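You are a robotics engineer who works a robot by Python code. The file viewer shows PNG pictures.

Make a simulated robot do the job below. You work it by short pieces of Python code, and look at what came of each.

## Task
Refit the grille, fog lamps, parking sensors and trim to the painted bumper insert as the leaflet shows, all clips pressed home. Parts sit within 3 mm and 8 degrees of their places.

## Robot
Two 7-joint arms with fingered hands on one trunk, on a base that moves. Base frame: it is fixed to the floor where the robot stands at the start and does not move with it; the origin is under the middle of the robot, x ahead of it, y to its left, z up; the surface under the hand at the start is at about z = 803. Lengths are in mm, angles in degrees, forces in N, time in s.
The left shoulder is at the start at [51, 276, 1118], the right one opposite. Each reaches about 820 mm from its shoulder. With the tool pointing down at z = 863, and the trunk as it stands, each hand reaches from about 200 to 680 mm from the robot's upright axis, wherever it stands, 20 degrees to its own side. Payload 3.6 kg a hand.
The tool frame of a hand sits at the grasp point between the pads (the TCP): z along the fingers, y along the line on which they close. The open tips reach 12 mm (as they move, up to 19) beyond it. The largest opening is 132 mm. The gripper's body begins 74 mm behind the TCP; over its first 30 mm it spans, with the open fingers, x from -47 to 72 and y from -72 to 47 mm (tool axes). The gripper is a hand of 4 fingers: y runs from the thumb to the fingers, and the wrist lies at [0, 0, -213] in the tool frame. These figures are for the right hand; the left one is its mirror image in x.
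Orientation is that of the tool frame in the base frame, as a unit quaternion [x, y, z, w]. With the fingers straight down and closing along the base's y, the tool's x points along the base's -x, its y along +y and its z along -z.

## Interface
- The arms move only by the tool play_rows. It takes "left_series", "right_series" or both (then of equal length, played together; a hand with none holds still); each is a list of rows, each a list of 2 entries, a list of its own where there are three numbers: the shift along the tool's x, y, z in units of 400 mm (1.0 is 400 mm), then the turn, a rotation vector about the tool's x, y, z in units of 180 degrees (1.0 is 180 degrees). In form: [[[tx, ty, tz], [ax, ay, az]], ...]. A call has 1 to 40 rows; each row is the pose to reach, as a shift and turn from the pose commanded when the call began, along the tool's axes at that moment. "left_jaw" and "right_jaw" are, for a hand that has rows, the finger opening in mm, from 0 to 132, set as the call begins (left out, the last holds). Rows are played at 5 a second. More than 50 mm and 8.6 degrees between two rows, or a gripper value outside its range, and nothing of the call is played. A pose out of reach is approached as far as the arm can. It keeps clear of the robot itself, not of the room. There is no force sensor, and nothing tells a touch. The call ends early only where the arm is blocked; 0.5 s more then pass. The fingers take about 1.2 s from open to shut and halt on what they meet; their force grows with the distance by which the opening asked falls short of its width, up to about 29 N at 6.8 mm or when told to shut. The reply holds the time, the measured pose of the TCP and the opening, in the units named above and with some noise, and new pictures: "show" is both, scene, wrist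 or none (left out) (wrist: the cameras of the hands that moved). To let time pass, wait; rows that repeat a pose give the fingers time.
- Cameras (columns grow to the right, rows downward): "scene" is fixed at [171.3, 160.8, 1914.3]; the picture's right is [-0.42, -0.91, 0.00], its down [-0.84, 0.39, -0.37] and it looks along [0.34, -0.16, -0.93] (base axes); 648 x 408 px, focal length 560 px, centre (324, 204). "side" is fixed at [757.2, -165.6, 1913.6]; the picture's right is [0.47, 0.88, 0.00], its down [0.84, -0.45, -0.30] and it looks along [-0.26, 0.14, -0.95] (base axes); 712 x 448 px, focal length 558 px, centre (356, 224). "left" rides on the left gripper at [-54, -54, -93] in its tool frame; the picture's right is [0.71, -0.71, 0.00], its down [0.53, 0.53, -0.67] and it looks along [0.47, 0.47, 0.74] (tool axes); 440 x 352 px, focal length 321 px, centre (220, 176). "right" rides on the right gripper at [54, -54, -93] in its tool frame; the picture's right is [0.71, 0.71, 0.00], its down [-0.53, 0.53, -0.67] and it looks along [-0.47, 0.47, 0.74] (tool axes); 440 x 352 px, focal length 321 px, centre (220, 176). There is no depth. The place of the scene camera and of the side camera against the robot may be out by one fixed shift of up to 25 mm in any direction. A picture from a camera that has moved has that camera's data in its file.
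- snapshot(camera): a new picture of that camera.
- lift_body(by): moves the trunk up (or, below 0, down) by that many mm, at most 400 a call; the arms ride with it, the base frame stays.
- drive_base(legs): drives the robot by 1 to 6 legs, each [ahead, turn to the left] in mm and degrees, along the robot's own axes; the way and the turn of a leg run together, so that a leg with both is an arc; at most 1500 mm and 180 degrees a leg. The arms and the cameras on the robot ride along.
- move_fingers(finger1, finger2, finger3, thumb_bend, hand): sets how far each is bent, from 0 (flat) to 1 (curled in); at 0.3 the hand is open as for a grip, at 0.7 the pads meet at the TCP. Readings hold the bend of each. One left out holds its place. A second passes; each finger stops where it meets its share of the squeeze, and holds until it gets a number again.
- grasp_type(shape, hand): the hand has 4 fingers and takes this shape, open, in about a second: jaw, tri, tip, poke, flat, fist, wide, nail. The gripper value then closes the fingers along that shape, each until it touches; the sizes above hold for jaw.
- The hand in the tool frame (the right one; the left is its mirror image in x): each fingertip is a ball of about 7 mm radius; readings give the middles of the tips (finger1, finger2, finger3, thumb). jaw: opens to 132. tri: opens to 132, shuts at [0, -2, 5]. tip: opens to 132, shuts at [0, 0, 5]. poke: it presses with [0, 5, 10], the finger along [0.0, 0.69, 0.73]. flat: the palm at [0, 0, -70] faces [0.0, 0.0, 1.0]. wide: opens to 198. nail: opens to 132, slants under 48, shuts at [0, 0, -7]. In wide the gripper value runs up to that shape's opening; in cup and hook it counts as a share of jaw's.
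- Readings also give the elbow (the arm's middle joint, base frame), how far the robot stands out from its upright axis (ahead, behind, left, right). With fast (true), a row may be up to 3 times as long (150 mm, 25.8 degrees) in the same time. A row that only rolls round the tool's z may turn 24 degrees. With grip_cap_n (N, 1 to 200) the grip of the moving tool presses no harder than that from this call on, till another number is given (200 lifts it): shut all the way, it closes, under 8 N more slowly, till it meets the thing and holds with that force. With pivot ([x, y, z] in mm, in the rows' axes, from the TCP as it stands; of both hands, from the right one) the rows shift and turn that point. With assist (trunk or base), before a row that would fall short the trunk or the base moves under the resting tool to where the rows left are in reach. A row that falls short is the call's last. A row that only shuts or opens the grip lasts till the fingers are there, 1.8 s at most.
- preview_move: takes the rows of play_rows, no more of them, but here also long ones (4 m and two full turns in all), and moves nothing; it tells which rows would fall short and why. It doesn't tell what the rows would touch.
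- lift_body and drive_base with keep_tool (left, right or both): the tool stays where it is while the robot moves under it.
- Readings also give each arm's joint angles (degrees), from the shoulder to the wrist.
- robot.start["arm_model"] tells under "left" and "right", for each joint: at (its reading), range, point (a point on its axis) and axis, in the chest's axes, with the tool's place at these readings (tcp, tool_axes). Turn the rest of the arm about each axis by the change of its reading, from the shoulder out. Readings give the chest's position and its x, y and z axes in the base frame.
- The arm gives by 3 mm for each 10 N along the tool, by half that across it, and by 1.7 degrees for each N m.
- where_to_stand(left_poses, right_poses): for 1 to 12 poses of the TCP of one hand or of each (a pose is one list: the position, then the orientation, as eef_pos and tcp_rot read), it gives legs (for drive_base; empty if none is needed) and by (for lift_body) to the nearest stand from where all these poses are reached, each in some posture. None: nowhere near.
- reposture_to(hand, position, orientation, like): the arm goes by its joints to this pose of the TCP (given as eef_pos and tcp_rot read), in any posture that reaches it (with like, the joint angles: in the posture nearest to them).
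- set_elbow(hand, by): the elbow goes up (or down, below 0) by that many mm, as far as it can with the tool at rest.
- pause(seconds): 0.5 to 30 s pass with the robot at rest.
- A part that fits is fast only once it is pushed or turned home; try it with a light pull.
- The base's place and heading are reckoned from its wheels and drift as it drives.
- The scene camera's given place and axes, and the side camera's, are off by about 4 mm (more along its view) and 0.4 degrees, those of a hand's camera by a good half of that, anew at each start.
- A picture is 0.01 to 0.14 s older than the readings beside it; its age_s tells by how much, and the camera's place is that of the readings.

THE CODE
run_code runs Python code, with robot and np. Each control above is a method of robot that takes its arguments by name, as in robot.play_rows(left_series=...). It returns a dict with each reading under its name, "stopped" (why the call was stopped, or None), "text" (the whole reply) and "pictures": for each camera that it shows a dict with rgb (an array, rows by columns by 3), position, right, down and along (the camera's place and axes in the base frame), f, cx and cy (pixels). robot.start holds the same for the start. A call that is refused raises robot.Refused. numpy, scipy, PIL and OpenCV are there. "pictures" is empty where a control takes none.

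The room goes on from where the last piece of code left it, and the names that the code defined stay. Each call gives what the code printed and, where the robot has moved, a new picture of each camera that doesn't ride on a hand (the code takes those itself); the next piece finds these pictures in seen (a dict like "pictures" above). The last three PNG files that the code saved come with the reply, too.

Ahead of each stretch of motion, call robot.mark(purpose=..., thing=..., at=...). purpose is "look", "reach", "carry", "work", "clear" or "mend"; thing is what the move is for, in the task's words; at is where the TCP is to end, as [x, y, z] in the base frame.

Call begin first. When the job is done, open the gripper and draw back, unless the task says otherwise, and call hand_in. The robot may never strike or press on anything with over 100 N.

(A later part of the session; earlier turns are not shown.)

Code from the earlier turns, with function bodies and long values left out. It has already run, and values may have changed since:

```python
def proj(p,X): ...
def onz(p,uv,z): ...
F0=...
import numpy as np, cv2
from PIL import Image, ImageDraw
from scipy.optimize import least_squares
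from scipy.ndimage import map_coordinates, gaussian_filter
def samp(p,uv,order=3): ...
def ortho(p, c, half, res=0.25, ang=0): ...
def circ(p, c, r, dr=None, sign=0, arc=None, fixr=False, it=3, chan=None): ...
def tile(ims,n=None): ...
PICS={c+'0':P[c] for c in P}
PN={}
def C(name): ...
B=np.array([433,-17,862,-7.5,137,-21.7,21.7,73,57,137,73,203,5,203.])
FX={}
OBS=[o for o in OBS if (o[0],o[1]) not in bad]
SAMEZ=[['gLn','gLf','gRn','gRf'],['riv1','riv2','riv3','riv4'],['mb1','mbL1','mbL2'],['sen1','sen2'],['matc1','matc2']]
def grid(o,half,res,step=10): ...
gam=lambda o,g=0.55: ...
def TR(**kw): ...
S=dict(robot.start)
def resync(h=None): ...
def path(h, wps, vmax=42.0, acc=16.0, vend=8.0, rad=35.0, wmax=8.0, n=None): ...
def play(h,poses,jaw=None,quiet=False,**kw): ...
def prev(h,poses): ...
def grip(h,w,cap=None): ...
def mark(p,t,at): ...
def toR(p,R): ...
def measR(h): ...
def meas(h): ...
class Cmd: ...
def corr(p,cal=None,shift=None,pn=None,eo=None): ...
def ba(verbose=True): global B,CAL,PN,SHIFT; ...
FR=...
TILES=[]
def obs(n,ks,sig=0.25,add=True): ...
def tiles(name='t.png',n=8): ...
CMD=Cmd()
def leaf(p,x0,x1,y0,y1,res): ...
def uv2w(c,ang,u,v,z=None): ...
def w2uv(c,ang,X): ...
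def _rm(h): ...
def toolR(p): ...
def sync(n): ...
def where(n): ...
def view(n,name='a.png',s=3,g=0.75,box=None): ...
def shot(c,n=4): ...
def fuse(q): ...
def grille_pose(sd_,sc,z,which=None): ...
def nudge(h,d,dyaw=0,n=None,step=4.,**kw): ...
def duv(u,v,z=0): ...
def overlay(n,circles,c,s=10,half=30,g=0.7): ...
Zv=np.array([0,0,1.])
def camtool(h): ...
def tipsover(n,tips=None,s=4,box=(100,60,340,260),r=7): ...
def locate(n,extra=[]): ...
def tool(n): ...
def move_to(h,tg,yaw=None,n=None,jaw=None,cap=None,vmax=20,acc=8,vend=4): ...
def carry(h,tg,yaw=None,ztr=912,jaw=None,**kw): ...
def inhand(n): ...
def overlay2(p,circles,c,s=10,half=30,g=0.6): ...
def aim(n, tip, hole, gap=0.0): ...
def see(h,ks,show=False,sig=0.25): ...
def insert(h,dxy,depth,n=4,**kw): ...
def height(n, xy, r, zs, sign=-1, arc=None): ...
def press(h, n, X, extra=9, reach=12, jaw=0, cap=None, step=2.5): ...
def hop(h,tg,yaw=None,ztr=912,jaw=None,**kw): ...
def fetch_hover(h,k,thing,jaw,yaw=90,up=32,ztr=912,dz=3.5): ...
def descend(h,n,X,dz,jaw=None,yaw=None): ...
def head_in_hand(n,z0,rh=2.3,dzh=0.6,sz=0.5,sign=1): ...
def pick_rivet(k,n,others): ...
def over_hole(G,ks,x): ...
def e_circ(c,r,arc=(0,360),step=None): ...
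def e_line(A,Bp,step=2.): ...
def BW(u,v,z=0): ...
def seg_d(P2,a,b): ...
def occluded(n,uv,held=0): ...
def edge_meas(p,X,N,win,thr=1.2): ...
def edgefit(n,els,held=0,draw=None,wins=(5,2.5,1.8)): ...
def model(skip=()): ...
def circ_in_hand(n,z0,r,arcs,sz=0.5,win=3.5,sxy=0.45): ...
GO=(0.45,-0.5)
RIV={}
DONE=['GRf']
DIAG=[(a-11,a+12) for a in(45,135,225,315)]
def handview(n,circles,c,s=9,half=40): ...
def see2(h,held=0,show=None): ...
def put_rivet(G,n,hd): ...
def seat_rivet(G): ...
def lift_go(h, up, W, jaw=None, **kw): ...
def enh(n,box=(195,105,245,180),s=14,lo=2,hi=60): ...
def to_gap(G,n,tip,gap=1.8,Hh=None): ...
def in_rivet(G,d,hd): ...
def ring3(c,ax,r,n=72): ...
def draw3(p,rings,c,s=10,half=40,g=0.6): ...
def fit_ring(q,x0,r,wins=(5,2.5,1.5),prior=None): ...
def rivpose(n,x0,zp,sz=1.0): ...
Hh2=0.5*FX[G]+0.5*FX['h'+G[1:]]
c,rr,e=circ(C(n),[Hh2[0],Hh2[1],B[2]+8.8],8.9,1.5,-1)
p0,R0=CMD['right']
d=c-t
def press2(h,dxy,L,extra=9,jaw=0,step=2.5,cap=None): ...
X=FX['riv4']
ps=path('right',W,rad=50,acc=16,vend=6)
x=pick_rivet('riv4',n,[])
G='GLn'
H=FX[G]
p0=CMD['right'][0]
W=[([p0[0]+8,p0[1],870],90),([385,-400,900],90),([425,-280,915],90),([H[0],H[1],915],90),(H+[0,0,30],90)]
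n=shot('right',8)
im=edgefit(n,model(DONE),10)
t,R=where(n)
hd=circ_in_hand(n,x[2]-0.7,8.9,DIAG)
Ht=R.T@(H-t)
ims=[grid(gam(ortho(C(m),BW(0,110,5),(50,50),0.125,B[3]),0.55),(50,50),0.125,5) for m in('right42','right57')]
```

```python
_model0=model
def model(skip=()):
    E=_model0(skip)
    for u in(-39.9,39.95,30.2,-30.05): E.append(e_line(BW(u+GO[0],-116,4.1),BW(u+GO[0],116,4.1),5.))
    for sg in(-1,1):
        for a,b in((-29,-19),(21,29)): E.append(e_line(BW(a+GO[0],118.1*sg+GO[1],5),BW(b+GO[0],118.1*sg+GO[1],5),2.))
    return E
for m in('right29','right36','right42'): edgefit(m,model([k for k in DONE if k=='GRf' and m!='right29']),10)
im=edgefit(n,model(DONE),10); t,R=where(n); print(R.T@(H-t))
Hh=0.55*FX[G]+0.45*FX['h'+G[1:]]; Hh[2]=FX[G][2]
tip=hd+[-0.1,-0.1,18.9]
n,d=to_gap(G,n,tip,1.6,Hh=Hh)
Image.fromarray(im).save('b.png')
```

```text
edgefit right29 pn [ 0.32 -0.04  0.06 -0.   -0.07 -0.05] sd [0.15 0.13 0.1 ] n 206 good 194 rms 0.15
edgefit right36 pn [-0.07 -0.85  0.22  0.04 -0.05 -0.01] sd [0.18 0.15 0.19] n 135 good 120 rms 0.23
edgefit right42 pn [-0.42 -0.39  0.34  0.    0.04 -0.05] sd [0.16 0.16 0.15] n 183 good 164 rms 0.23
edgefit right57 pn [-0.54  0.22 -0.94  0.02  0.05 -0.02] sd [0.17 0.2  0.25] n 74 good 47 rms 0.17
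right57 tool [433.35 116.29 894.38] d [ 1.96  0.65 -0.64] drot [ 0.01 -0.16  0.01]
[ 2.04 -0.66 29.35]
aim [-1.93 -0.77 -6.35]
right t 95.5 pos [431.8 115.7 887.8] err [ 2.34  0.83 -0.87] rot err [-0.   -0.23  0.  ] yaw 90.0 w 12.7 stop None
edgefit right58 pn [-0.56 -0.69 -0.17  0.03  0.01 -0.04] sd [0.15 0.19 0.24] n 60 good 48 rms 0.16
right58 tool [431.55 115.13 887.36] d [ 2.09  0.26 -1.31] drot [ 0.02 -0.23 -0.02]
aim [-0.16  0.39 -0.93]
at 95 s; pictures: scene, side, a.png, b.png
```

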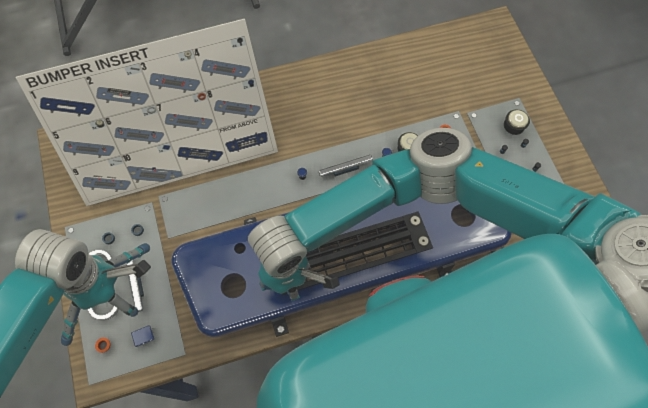

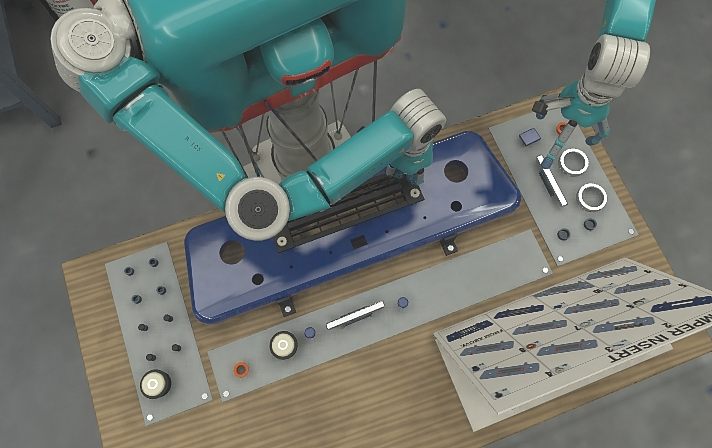

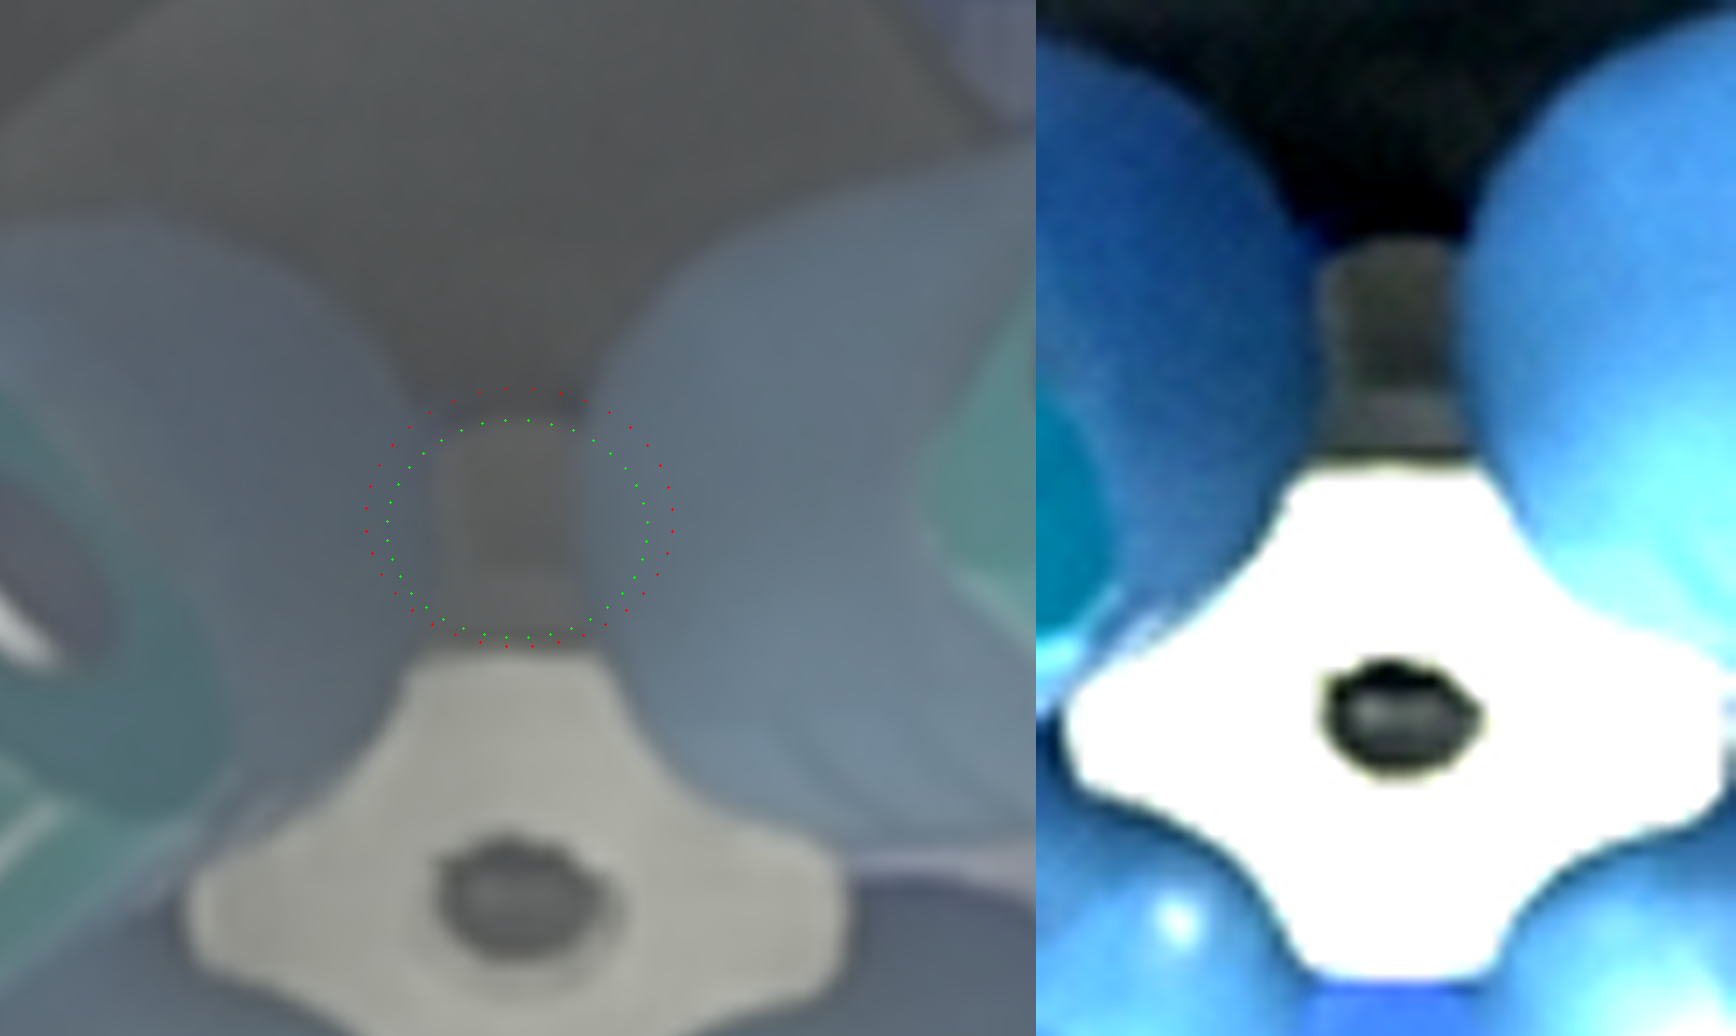

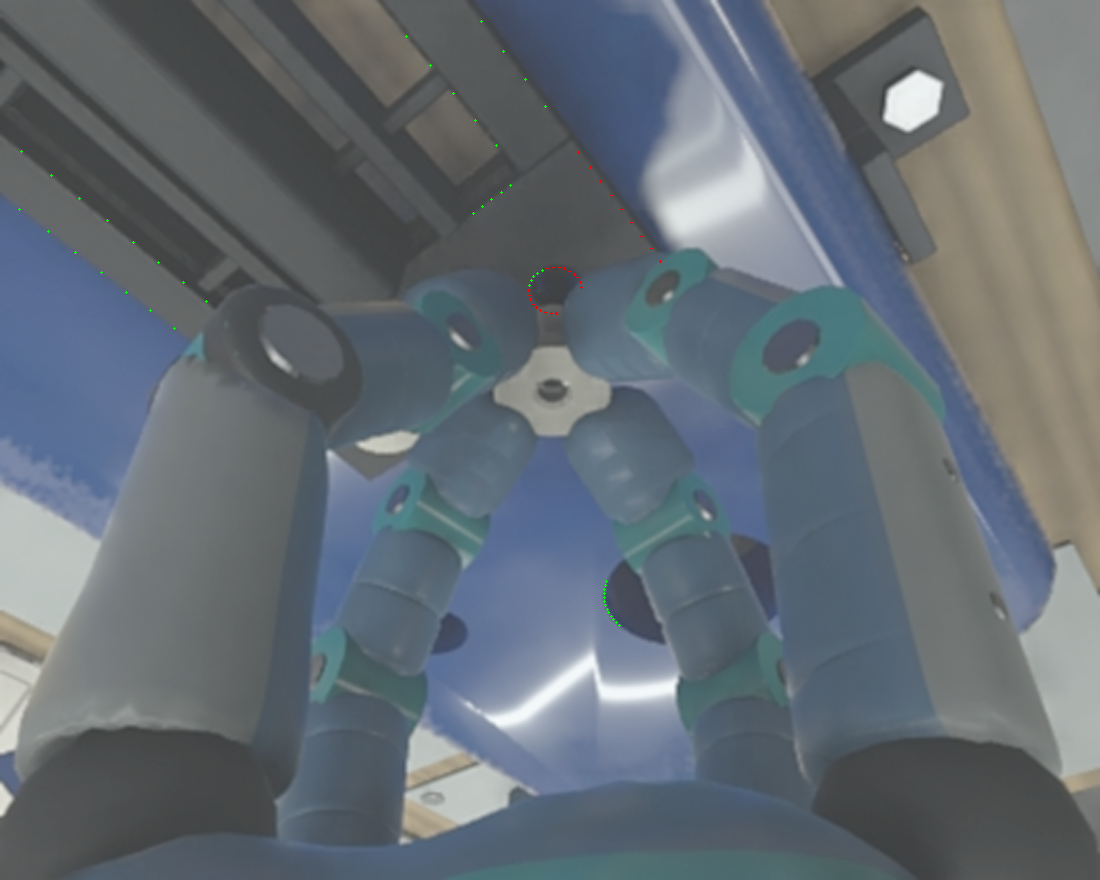

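```python
r=nudge('right',[0,0.2,-3.2],n=2); print(S['right_fingertips'])
n=see2('right',10); h2=circ_in_hand(n,hd[2],8.9,DIAG); d=aim(n,tip,0.2*FX[G]+0.8*FX['hLn']+[0,0,4],0)
Image.fromarray(enh(n)).save('a.png')
```

```text
right t 96.4 pos [431.2 115.9 884.9] err [ 1.74  0.83 -0.57] rot err [-0.   -0.23  0.  ] yaw 90.0 w 12.3 stop None
[[11.3, -0.2, 4.0], [-0.6, 11.3, 3.0], [-10.2, 0.0, 3.2], [0.0, -10.1, 4.0]]
edgefit right59 pn [-0.21 -0.61 -0.45  0.01  0.02  0.03] sd [0.14 0.19 0.24] n 59 good 49 rms 0.17
right59 tool [430.77 115.05 884.28] d [ 1.31 -0.01 -1.19] drot [ 0.02 -0.16  0.04]
in hand [-0.07  0.46  2.15] mid [0.55 0.6 ] good 13 of 32
aim [0.45 0.6  2.15]
at 96 s; pictures: scene, side, a.png
```

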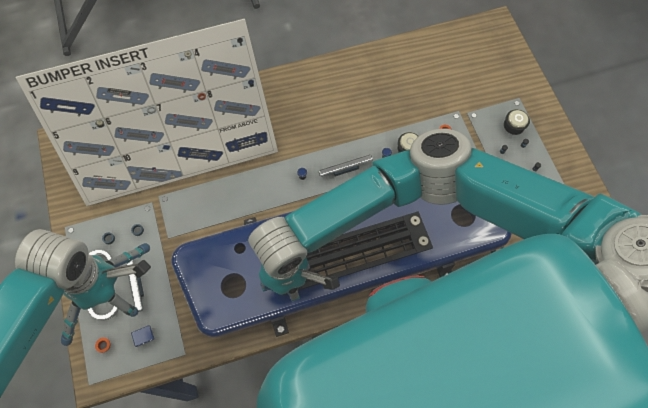

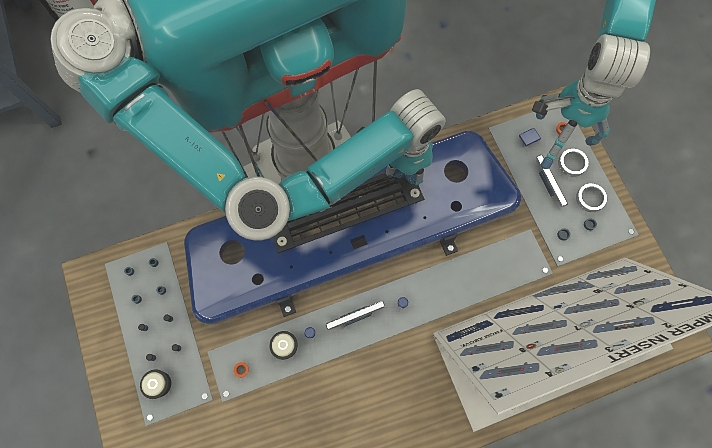

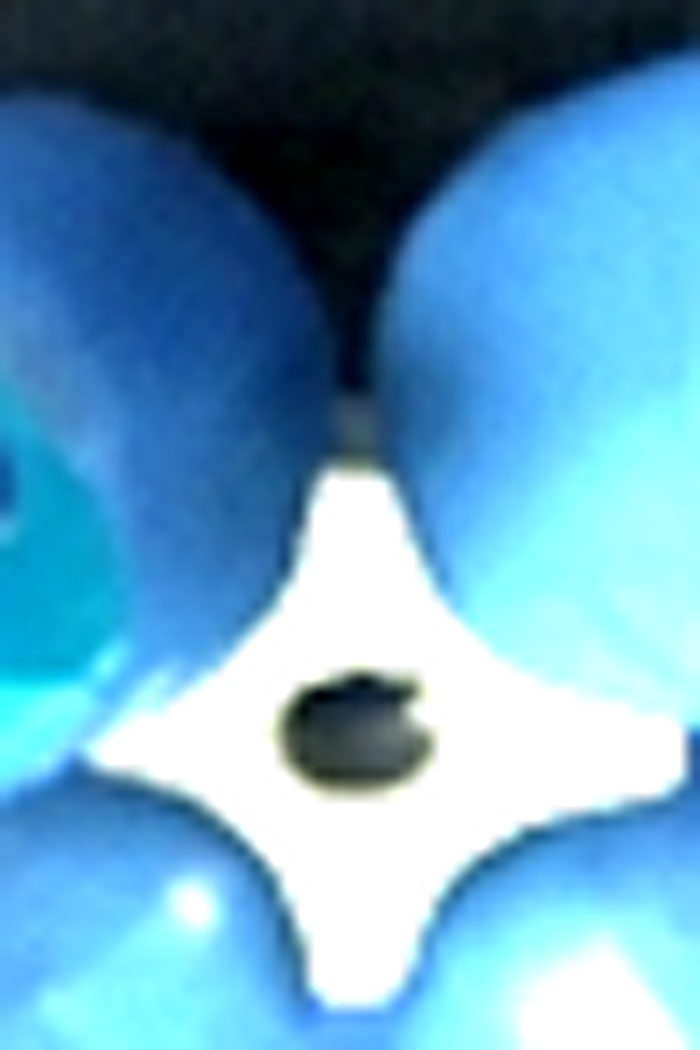

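```python
r=nudge('right',[0.6,0.5,-2.5],n=2); print(S['right_fingertips'])
n=see2('right',10); d=aim(n,tip,0.2*FX[G]+0.8*FX['hLn']+[0,0,4],0)
Image.fromarray(np.hstack([enh('right58'),enh(n)])).save('a.png')
```

```text
right t 97.3 pos [431.4 115.7 882.8] err [ 1.34  0.13 -0.17] rot err [-0.   -0.23  0.  ] yaw 90.0 w 12.0 stop None
[[9.9, -0.4, 2.7], [0.1, 9.9, 2.2], [-9.0, 1.0, 3.2], [0.1, -8.2, 3.3]]
edgefit right60 pn [-0.32 -0.28 -0.56  0.02  0.03  0.03] sd [0.15 0.19 0.24] n 56 good 48 rms 0.18
right60 tool [431.42 115.34 881.84] d [ 1.36 -0.22 -1.13] drot [ 0.03 -0.18  0.04]
aim [-0.21  0.31  4.59]
at 97 s; pictures: scene, side, a.png
```

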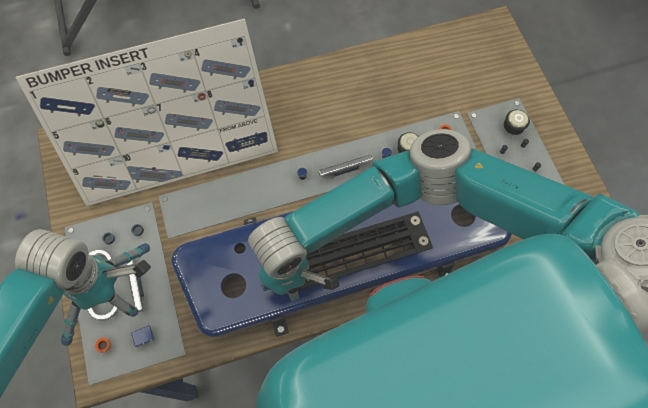

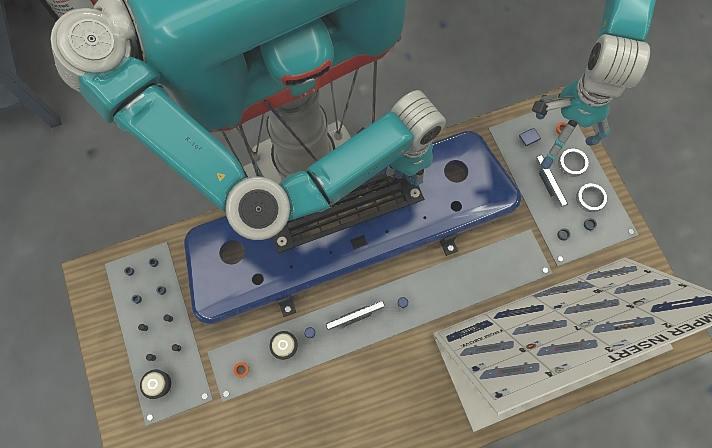

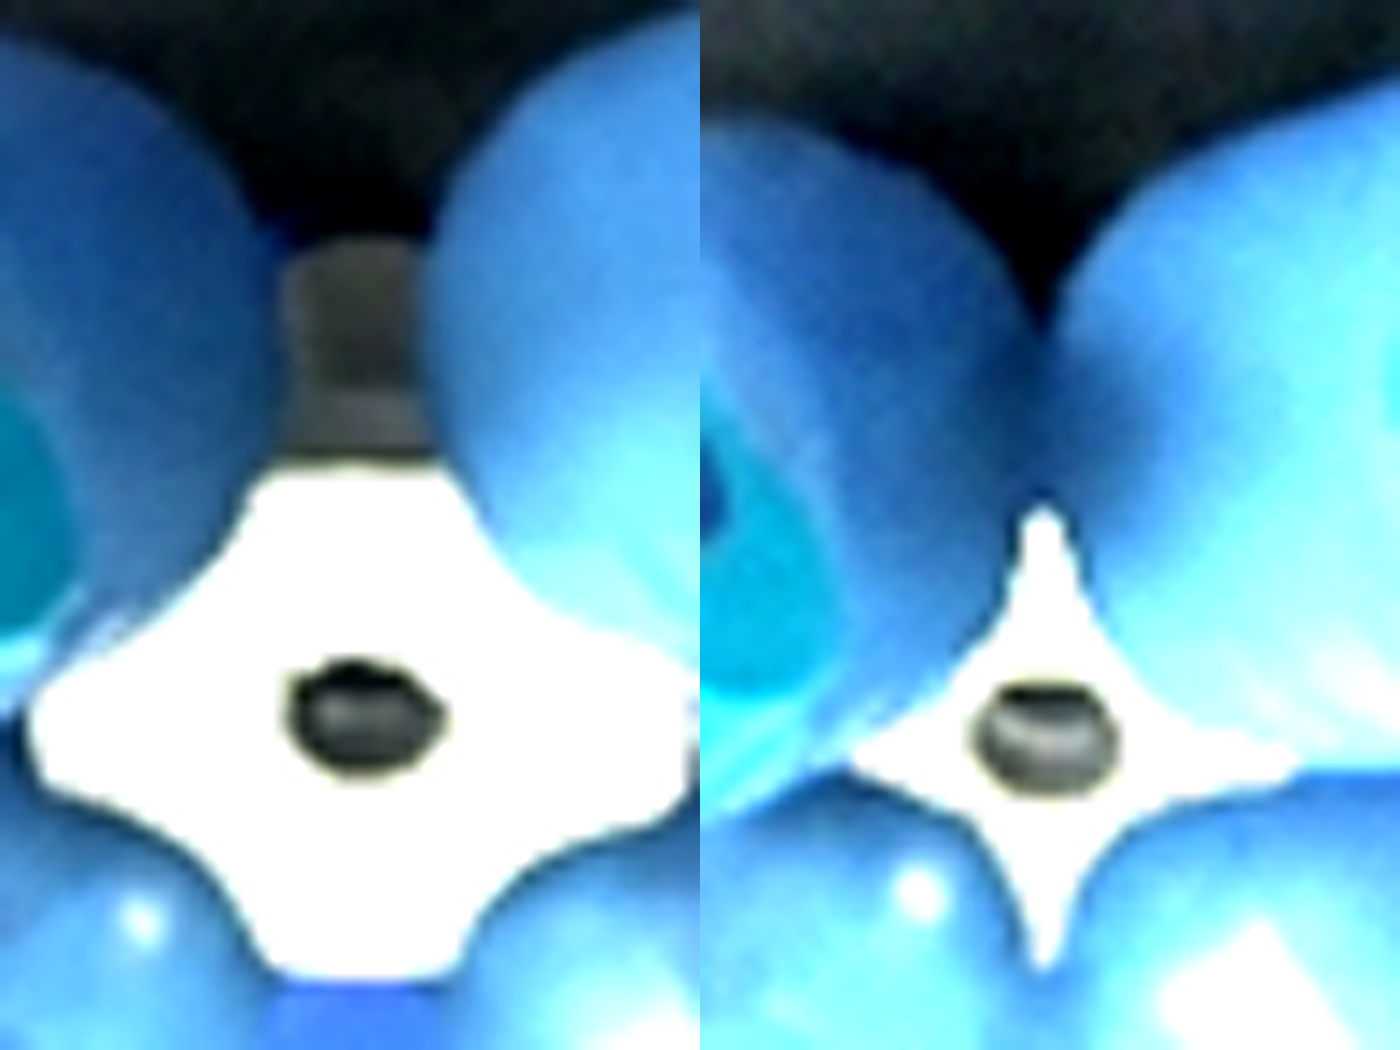

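```python
grip('right',26); print(S['right_fingertips'])
n=see2('right',14); Hh2=0.5*FX[G]+0.5*FX['h'+G[1:]]
z,s_=height(n,Hh2,8.9,np.arange(862,890,0.1)); print(z-B[2],s_)
view(n,'a.png',5,0.65,(130,80,310,240))
```

```text
right t 98.7 pos [431.4 115.8 882.9] err [ 1.34  0.23 -0.07] rot err [-0.   -0.23  0.  ] yaw 90.0 w 25.7 stop None
[[18.6, 0.6, 5.4], [-0.3, 19.1, 5.1], [-18.9, 0.0, 4.8], [-0.4, -19.4, 5.4]]
edgefit right61 pn [-0.2   0.18 -0.79  0.02  0.02  0.01] sd [0.14 0.33 0.24] n 86 good 79 rms 0.21
right61 tool [431.52 115.91 881.73] d [ 1.46  0.34 -1.25] drot [ 0.04 -0.19  0.03]
9.077368837532163 54.3
at 99 s; pictures: scene, side, a.png
```

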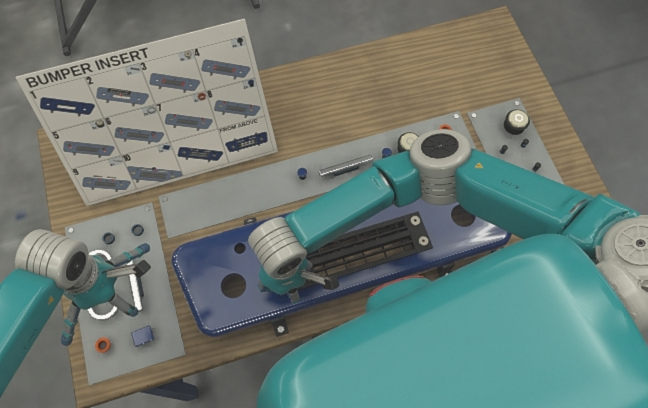

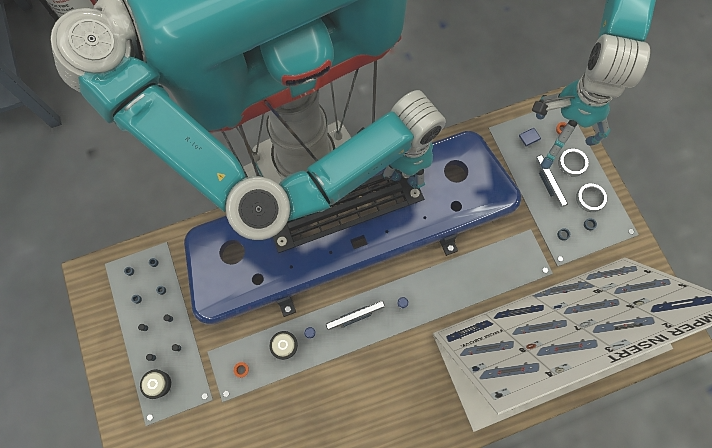

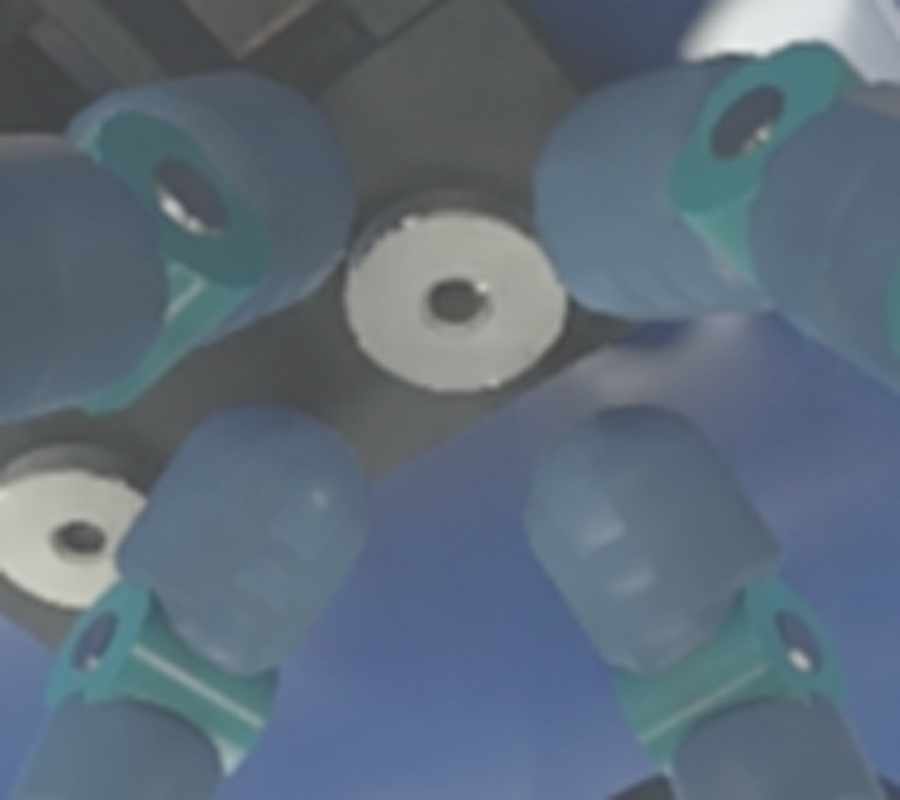

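```python
mark('work','rivet body',FX[G]+[0,0,14])
DONE.append(G)
c,rr,e=circ(C(n),[Hh2[0],Hh2[1],B[2]+8.8],8.9,1.5,-1); print(c-FX['hLn'],rr,e); RIV[G]=c
t,R=tool(n); p0,R0=CMD['right']; d=c-t; L=t[2]-c[2]-12
r=play('right',[(p0+[d[0]*k,d[1]*k,z],R0) for k,z in((0.5,2.5),(1,3),(1,1),(1,-L),(1,-L-2.7),(1,-L-5.4),(1,-L-8))],jaw=0); print(S['right_fingertips'])
if r['stopped']: resync('right')
for k in('pin1','pin2','pin3'): FX[k]=TR(side0=F0[k]['side']+0.1,scene0=F0[k]['scene']+0.1)[0]; print(k,FX[k])
FX['pin4']=FX['pin3']+FX['pin2']-FX['pin1']
X=FX['pin2']; mark('reach','rivet pin',X+[0,0,3])
p0=CMD['right'][0]
lift_go('right',[14],[([p0[0],p0[1],910],90),([445,-300,905],90),([X[0],X[1],900],90),(X+[0,0,28],90)],jaw=32,rad=45)
n=shot('right',8); where(n); view(n,'a.png',3,0.6)
```

```text
[0.29 0.13 8.8 ] 8.833652544950636 0.0949291148328048
right t 100.5 pos [431.5 117.6 882.1] err [1.87 1.77 8.03] rot err [ 0.11 -0.46 -0.11] yaw 89.9 w 0.0 stop None
[[8.0, -0.1, 5.1], [0.3, 6.9, 4.9], [-7.8, 0.0, 6.7], [-0.1, -3.8, 4.9]]
pin1 [ 449.37 -474.54  822.39]
pin2 [ 455.78 -425.53  821.32]
pin3 [ 508.8  -482.89  821.22]
right t 105.0 pos [ 457.2 -425.3  849.2] err [ 1.42  0.23 -0.12] rot err [-0.   -0.23  0.  ] yaw 90.0 w 33.0 stop None
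right62 tool [ 456.45 -424.88  849.48] d [0.67 0.66 0.16] drot [-0.04 -0.2   0.02]
at 105 s; pictures: scene, side, a.png
```

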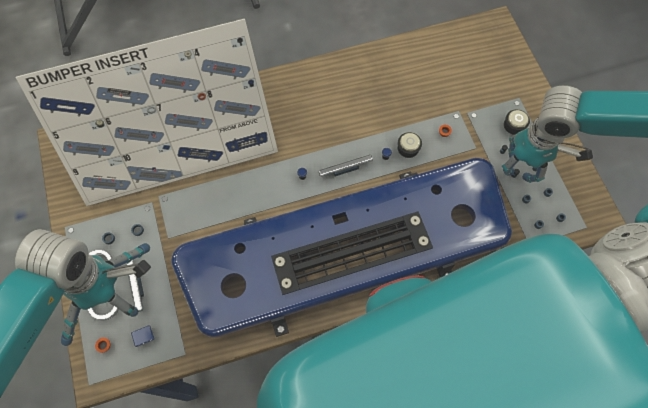

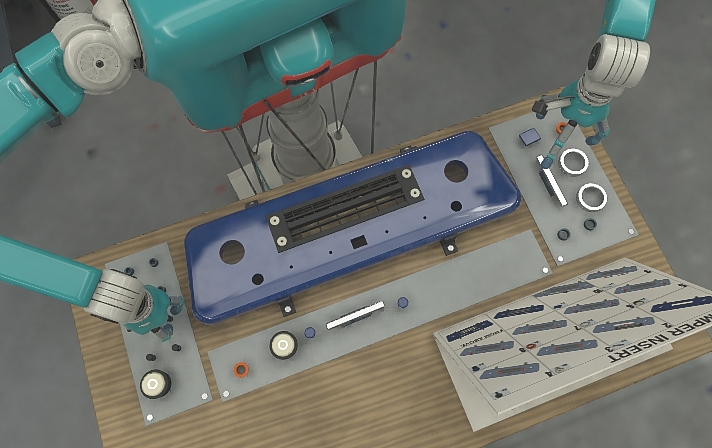

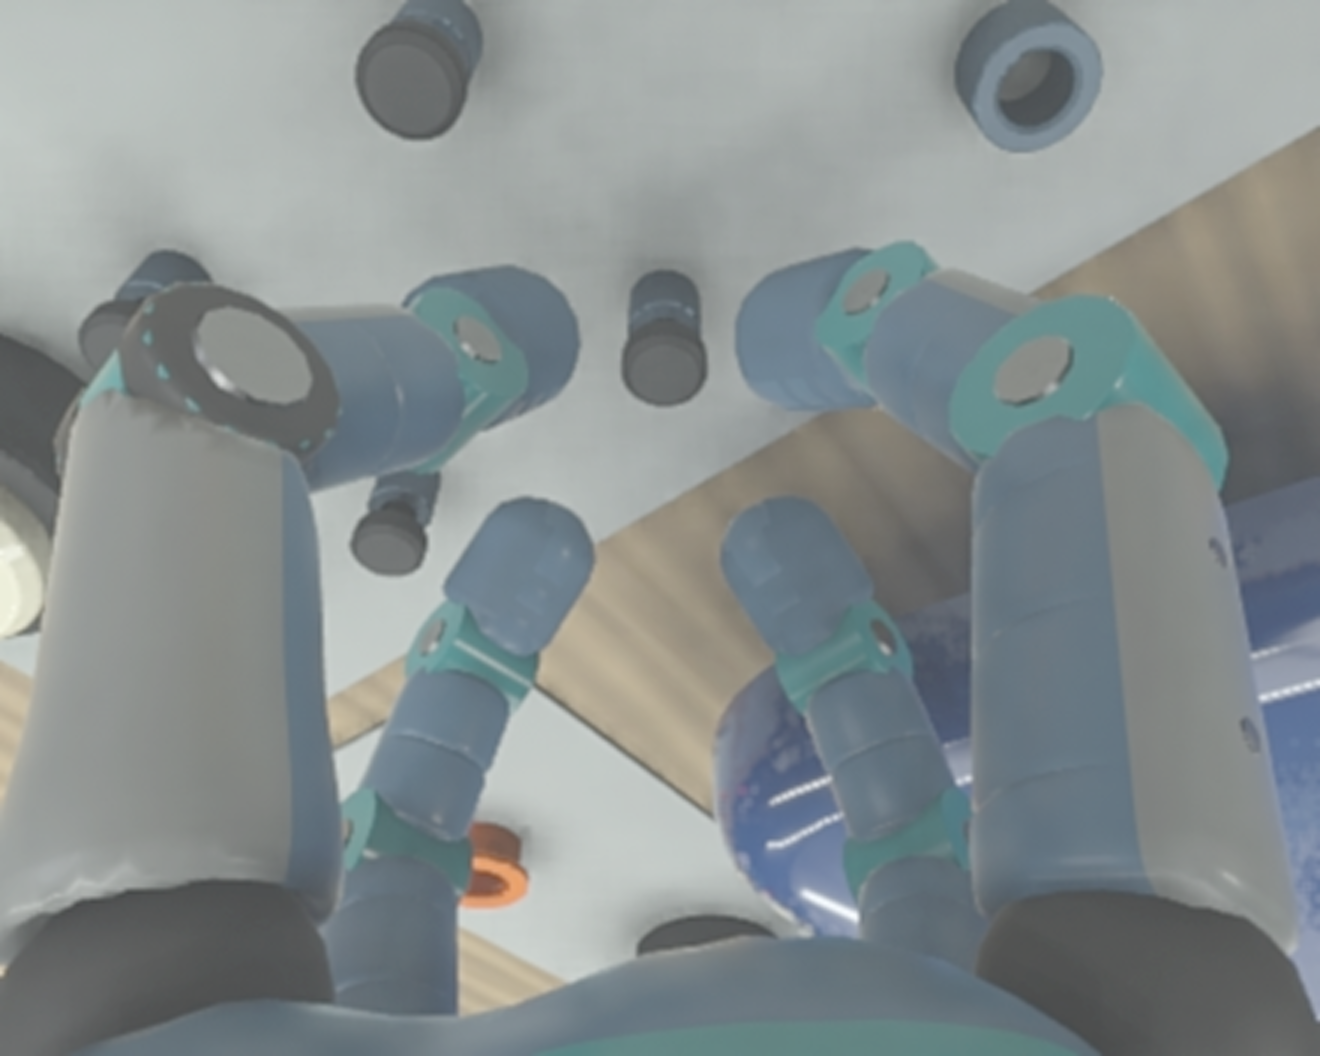

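```python
from scipy.spatial import ConvexHull
def hull_pts(p,c,prof,ax=Zv,n=90):
    # outline of the convex solid with profile [(r,depth)], as 3D points with image normals
    X=np.concatenate([ring3(np.array(c)-np.array(ax)*d,ax,r,n)[0] for r,d in prof]); u=proj(p,X); hv=ConvexHull(u).vertices
    a=u[np.roll(hv,-1)]-u[np.roll(hv,1)]; ok=np.linalg.norm(a,axis=1)<np.median(np.linalg.norm(a,axis=1))*3
    a/=np.linalg.norm(a,axis=1,keepdims=True)
    return X[hv][ok]-np.array(c),np.stack([a[:,1],-a[:,0]],1)[ok]
def edge2(p,u0,nv,win,thr=1.2,sign=0):
    tv=np.stack([-nv[:,1],nv[:,0]],1); s=np.arange(-win-1.5,win+1.51,0.1); I=0
    for k in(-0.6,0,0.6): I=I+samp(p,u0[:,None]+s[None,:,None]*nv[:,None]+k*tv[:,None]).astype(float)/3
    D=gaussian_filter(I,(0,5,0),order=(0,1,0),mode='nearest')*10
    G=np.linalg.norm(D,axis=2) if sign==0 else sign*D.mean(2)*1.7
    Gi=G[:,15:-15]; j=Gi.argmax(1); ok=(Gi.max(1)>thr)&(j>0)&(j<Gi.shape[1]-1)
    return u0+s[15:-15][j][:,None]*nv,ok
def sil(n,c,prof,sign=0,away=100,wins=(5,2.5,1.5),p=None,mask=True):
    # fits x,y of the solid at fixed height; only the outline within `away` degrees of the side facing from the camera
    p=p or C(n); c=np.array(c,float)
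    for w in wins:
        D,nv=hull_pts(p,c,prof); v=(c-p['position'])[:2]; v/=np.linalg.norm(v)
        k=(D[:,:2]@v)/np.linalg.norm(D[:,:2],axis=1)>np.cos(np.radians(away))
        if mask and 'tips' in PICS[n]: k&=~occluded(n,proj(p,c+D))
        D=D[k];nv=nv[k]; U,ok=edge2(p,proj(p,c+D),nv,w,sign=sign)
        f=lambda y:np.sum((proj(p,np.r_[y,c[2]]+D[ok])-U[ok])*nv[ok],1)
        s=least_squares(f,c[:2],loss='cauchy',f_scale=w/5); c[:2]=s.x
    return c,len(s.fun),round(float(np.median(s.fun)),2),round(float(np.std(s.fun)),2)
PIN=[(5.3,0),(6.5,1.2),(6.5,4)]
FX['hold3']=FX['riv3']-[0,0,3.5]; FR['hold3']=(4.75,1)
obs('right62',['hold3']); TILES.clear()
for k,ns in dict(pin1=['right25','right26','right62'],pin2=['right25','right26','right34','right62'],pin4=['right62']).items():
    for m in ns:
        c,*e=sil(m,np.r_[FX[k][:2],823],PIN,1,110); print(k,m,c,e)
        OBS[:]=[o for o in OBS if (o[0],o[1])!=(m,k)]; OBS.append([m,k,proj(C(m),c),0.25])
for k in('pin1','pin2','pin3'):
    for c in('side','scene'): OBS.append([c+'0',k,F0[k][c]+0.1,0.8])
SAMEZ.append(['pin1','pin2','pin3','pin4'])
OBS[:]=[o for o in OBS if o[1]!='hold3']
OBS.append(['right62','hold3',proj(C('right62'),circ(C('right62'),FX['hold3'],4.75,2,1)[0]),0.25])
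OBS.append(['right40','hold3',proj(C('right40'),circ(C('right40'),FX['hold3'],4.75,2,1)[0]),0.25])
PNkeep={k:v for k,v in PN.items()}
Bold=B.copy(); ba(); print(B[:4]-Bold[:4]); print({k:FX[k] for k in['pin1','pin2','pin3','pin4','hold3','riv3']})
ims=[]
for m,k in(('right62','pin2'),('right62','pin1'),('right26','pin2'),('right62','pin4')):
    c=FX[k]; ims.append(overlay2(C(m),[(c-d*Zv,r) for r,d in PIN+[(2.2,10),(6,10),(6,20.3)]],c-9*Zv,11,30))
Image.fromarray(tile(ims,2)).save('a.png')
```

```text
right62 hold3 d [-0.24 -0.34] r 6.39 e 0.35 BAD
pin1 right25 [ 451.51 -473.66  823.  ] [34, 0.01, 0.08]
Traceback (most recent call last):
  File "code72", line 32, in <module>
    c,*e=sil(m,np.r_[FX[k][:2],823],PIN,1,110); print(k,m,c,e)
         ~~~^^^^^^^^^^^^^^^^^^^^^^^^^^^^^^^^^^
  File "code72", line 23, in sil
    D=D[k];nv=nv[k]; U,ok=edge2(p,proj(p,c+D),nv,w,sign=sign)
                          ~~~~~^^^^^^^^^^^^^^^^^^^^^^^^^^^^^^
  File "code72", line 11, in edge2
    for k in(-0.6,0,0.6): I=I+samp(p,u0[:,None]+s[None,:,None]*nv[:,None]+k*tv[:,None]).astype(float)/3
                              ~~~~^^^^^^^^^^^^^^^^^^^^^^^^^^^^^^^^^^^^^^^^^^^^^^^^^^^^^
cv2.error: OpenCV(4.12.0) /io/opencv/modules/imgproc/src/imgwarp.cpp:1703: error: (-215:Assertion failed) !_map1.empty() in function 'remap'
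at 105 s; pictures: none, as the robot has not moved
```

```python
for k,ns in dict(pin1=['right25','right62'],pin2=['right25','right26','right34','right62'],pin4=['right62']).items():
    for m in ns:
        c,*e=sil(m,np.r_[FX[k][:2],823],PIN,1,100,mask=False); print(k,m,c,e)
        OBS[:]=[o for o in OBS if (o[0],o[1])!=(m,k)]; OBS.append([m,k,proj(C(m),c),0.25])
for k in('pin1','pin2','pin3'):
    for c in('side','scene'): OBS.append([c+'0',k,F0[k][c]+0.1,0.8])
SAMEZ.append(['pin1','pin2','pin3','pin4'])
OBS[:]=[o for o in OBS if o[1]!='hold3']
Bold=B.copy(); ba(); print(B[:4]-Bold[:4]); print({k:FX[k] for k in['pin1','pin2','pin3','pin4','riv3']})
ims=[]
for m,k in(('right62','pin2'),('right62','pin1'),('right26','pin2'),('right62','pin4')):
    c=FX[k]; ims.append(overlay2(C(m),[(c-d*Zv,r) for r,d in PIN+[(2.2,10),(6,10),(6,20.3)]],c-9*Zv,11,30))
Image.fromarray(tile(ims,2)).save('a.png')
```

```text
pin1 right25 [ 451.46 -473.64  823.  ] [54, 0.01, 0.08]
pin1 right62 [ 449.94 -474.18  823.  ] [52, 0.01, 0.06]
pin2 right25 [ 458.01 -423.12  823.  ] [50, 0.02, 0.08]
pin2 right26 [ 458.37 -422.83  823.  ] [50, -0.0, 0.12]
pin2 right34 [ 457.53 -423.97  823.  ] [54, 0.02, 0.11]
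pin2 right62 [ 456.57 -423.89  823.  ] [52, 0.0, 0.09]
pin4 right62 [ 516.82 -431.91  823.  ] [52, 0.01, 0.11]
scene [ 0.32  1.09 -1.53  0.03 -0.12  0.12] [2.27 2.67 3.91 0.15 0.11 0.05]
side [ 0.24  1.29  0.27 -0.2  -0.22  0.1 ] [2.28 2.68 3.85 0.17 0.11 0.05]
left [ 1.05  0.88  2.61  0.06  0.03 -0.11] [0.64 1.02 1.16 0.13 0.13 0.09]
right [ 0.51 -0.29 -1.7   0.04 -0.12 -0.04] [0.15 1.01 1.2  0.1  0.1  0.09]
EO {0: array([0.01, 0.3 , 0.11]), 1: array([0., 0., 0.])} B [434.52 -23.67 860.08  -7.53 138.   -22.    22.    74.    58.   138.    74.   205.     6.   235.  ] sd [0.49 0.47 1.43 0.06] cost 101.1 482
big [('right25', 'pin1', [0.4, -1.2]), ('right25', 'pin2', [-0.1, -2.0]), ('right26', 'pin2', [-0.1, -2.3]), ('right34', 'pin2', [-0.1, -2.0]), ('right62', 'pin2', [-0.5, -1.9]), ('right62', 'pin4', [-0.1, -3.5])]
pn {'right41': [-0.53, 0.41, -0.08, 0.01, 0.02, 0.02], 'right55': [0.14, 0.13, 0.13, 0.01, -0.01, -0.0], 'right56': [-0.08, -0.15, -0.12, -0.01, 0.0, -0.0], 'right62': [0.26, -0.13, 0.13, -0.0, -0.01, -0.0]}
[ 0.06 -0.02  0.06  0.03]
{'pin1': array([ 450.06, -474.29,  823.57]), 'pin2': array([ 456.12, -425.04,  823.55]), 'pin3': array([ 509.09, -482.18,  823.55]), 'pin4': array([ 514.64, -433.65,  823.56]), 'riv3': array([ 396.59, -416.87,  821.85])}
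at 105 s; pictures: a.png
```

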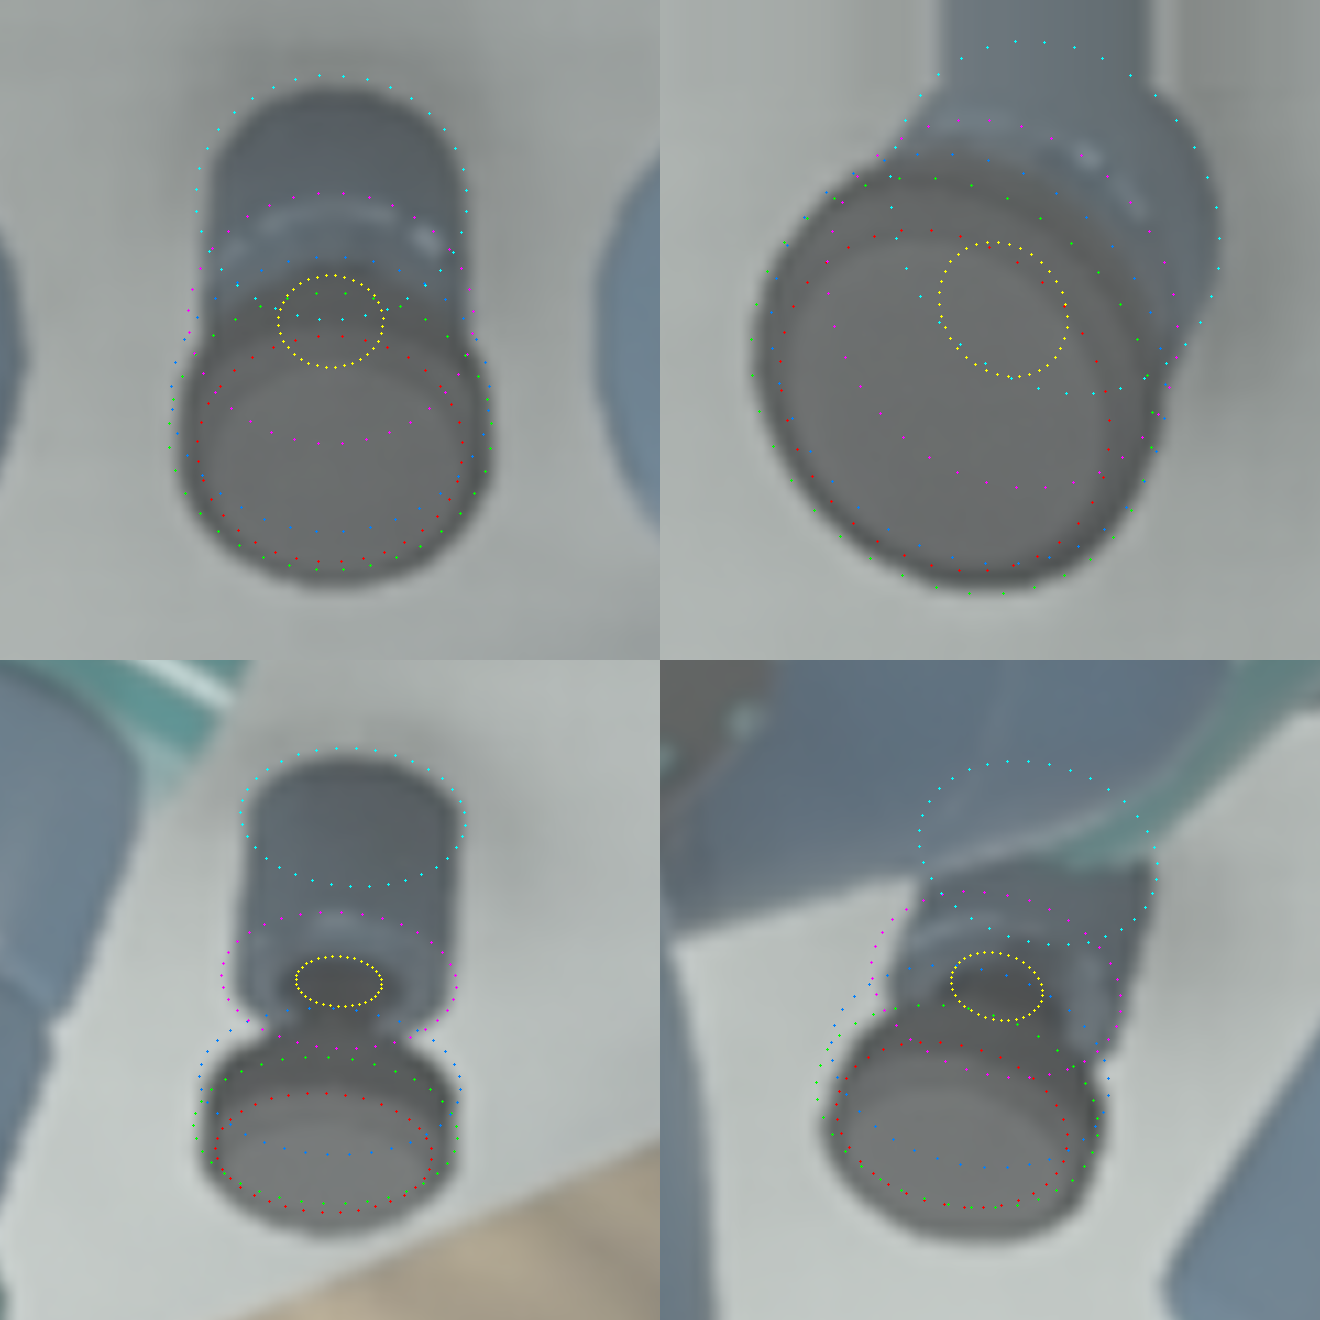

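```python
for k,ns in dict(pin1=['right25','right62'],pin2=['right25','right26','right34','right62'],pin4=['right62']).items():
    o=[o for o in OBS if o[1]==k and o[0]=='right62'][0]; FX[k]=onz(C('right62'),o[2],825.)
FX['pin3'][2]=825
OBS[:]=[o for o in OBS if not(o[1].startswith('pin') and o[0] in('side0','scene0'))]
for k in('pin1','pin2','pin3'): OBS.append(['side0',k,F0[k]['side']+0.1,1.5])
ba(False); ba(); print({k:FX[k] for k in['pin1','pin2','pin3','pin4','riv3']})
ims=[]
for m,k in(('right62','pin2'),('right62','pin1'),('right26','pin2'),('right62','pin4')):
    c=FX[k]; ims.append(overlay2(C(m),[(c-d*Zv,r) for r,d in PIN+[(2.2,11),(5.7,11),(5.7,22)]],c-9*Zv,11,30))
Image.fromarray(tile(ims,2)).save('a.png')
```

```text
scene [ 0.32  1.04 -1.52  0.02 -0.12  0.12] [2.28 2.67 3.92 0.15 0.11 0.05]
side [ 0.24  1.26  0.37 -0.2  -0.22  0.1 ] [2.28 2.68 3.85 0.18 0.11 0.05]
left [ 1.05  0.88  2.62  0.06  0.03 -0.11] [0.64 1.01 1.16 0.13 0.13 0.09]
right [ 0.51 -0.27 -1.71  0.05 -0.12 -0.03] [0.15 1.01 1.2  0.1  0.1  0.09]
EO {0: array([0.01, 0.3 , 0.11]), 1: array([0., 0., 0.])} B [434.52 -23.67 860.08  -7.53 138.   -22.    22.    74.    58.   138.    74.   205.     6.   235.  ] sd [0.49 0.47 1.43 0.06] cost 17.8 476
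big []
pn {'right41': [-0.55, 0.41, -0.08, 0.01, 0.02, 0.02], 'right55': [0.14, 0.13, 0.12, 0.01, -0.01, -0.0], 'right56': [-0.08, -0.15, -0.13, -0.01, 0.0, -0.0], 'right62': [0.37, -0.14, 0.25, -0.0, -0.02, 0.0]}
{'pin1': array([ 449.8 , -474.34,  824.67]), 'pin2': array([ 456.33, -424.62,  824.65]), 'pin3': array([ 509.84, -481.93,  824.66]), 'pin4': array([ 515.9 , -432.55,  824.66]), 'riv3': array([ 396.62, -416.87,  821.86])}
at 105 s; pictures: a.png
```

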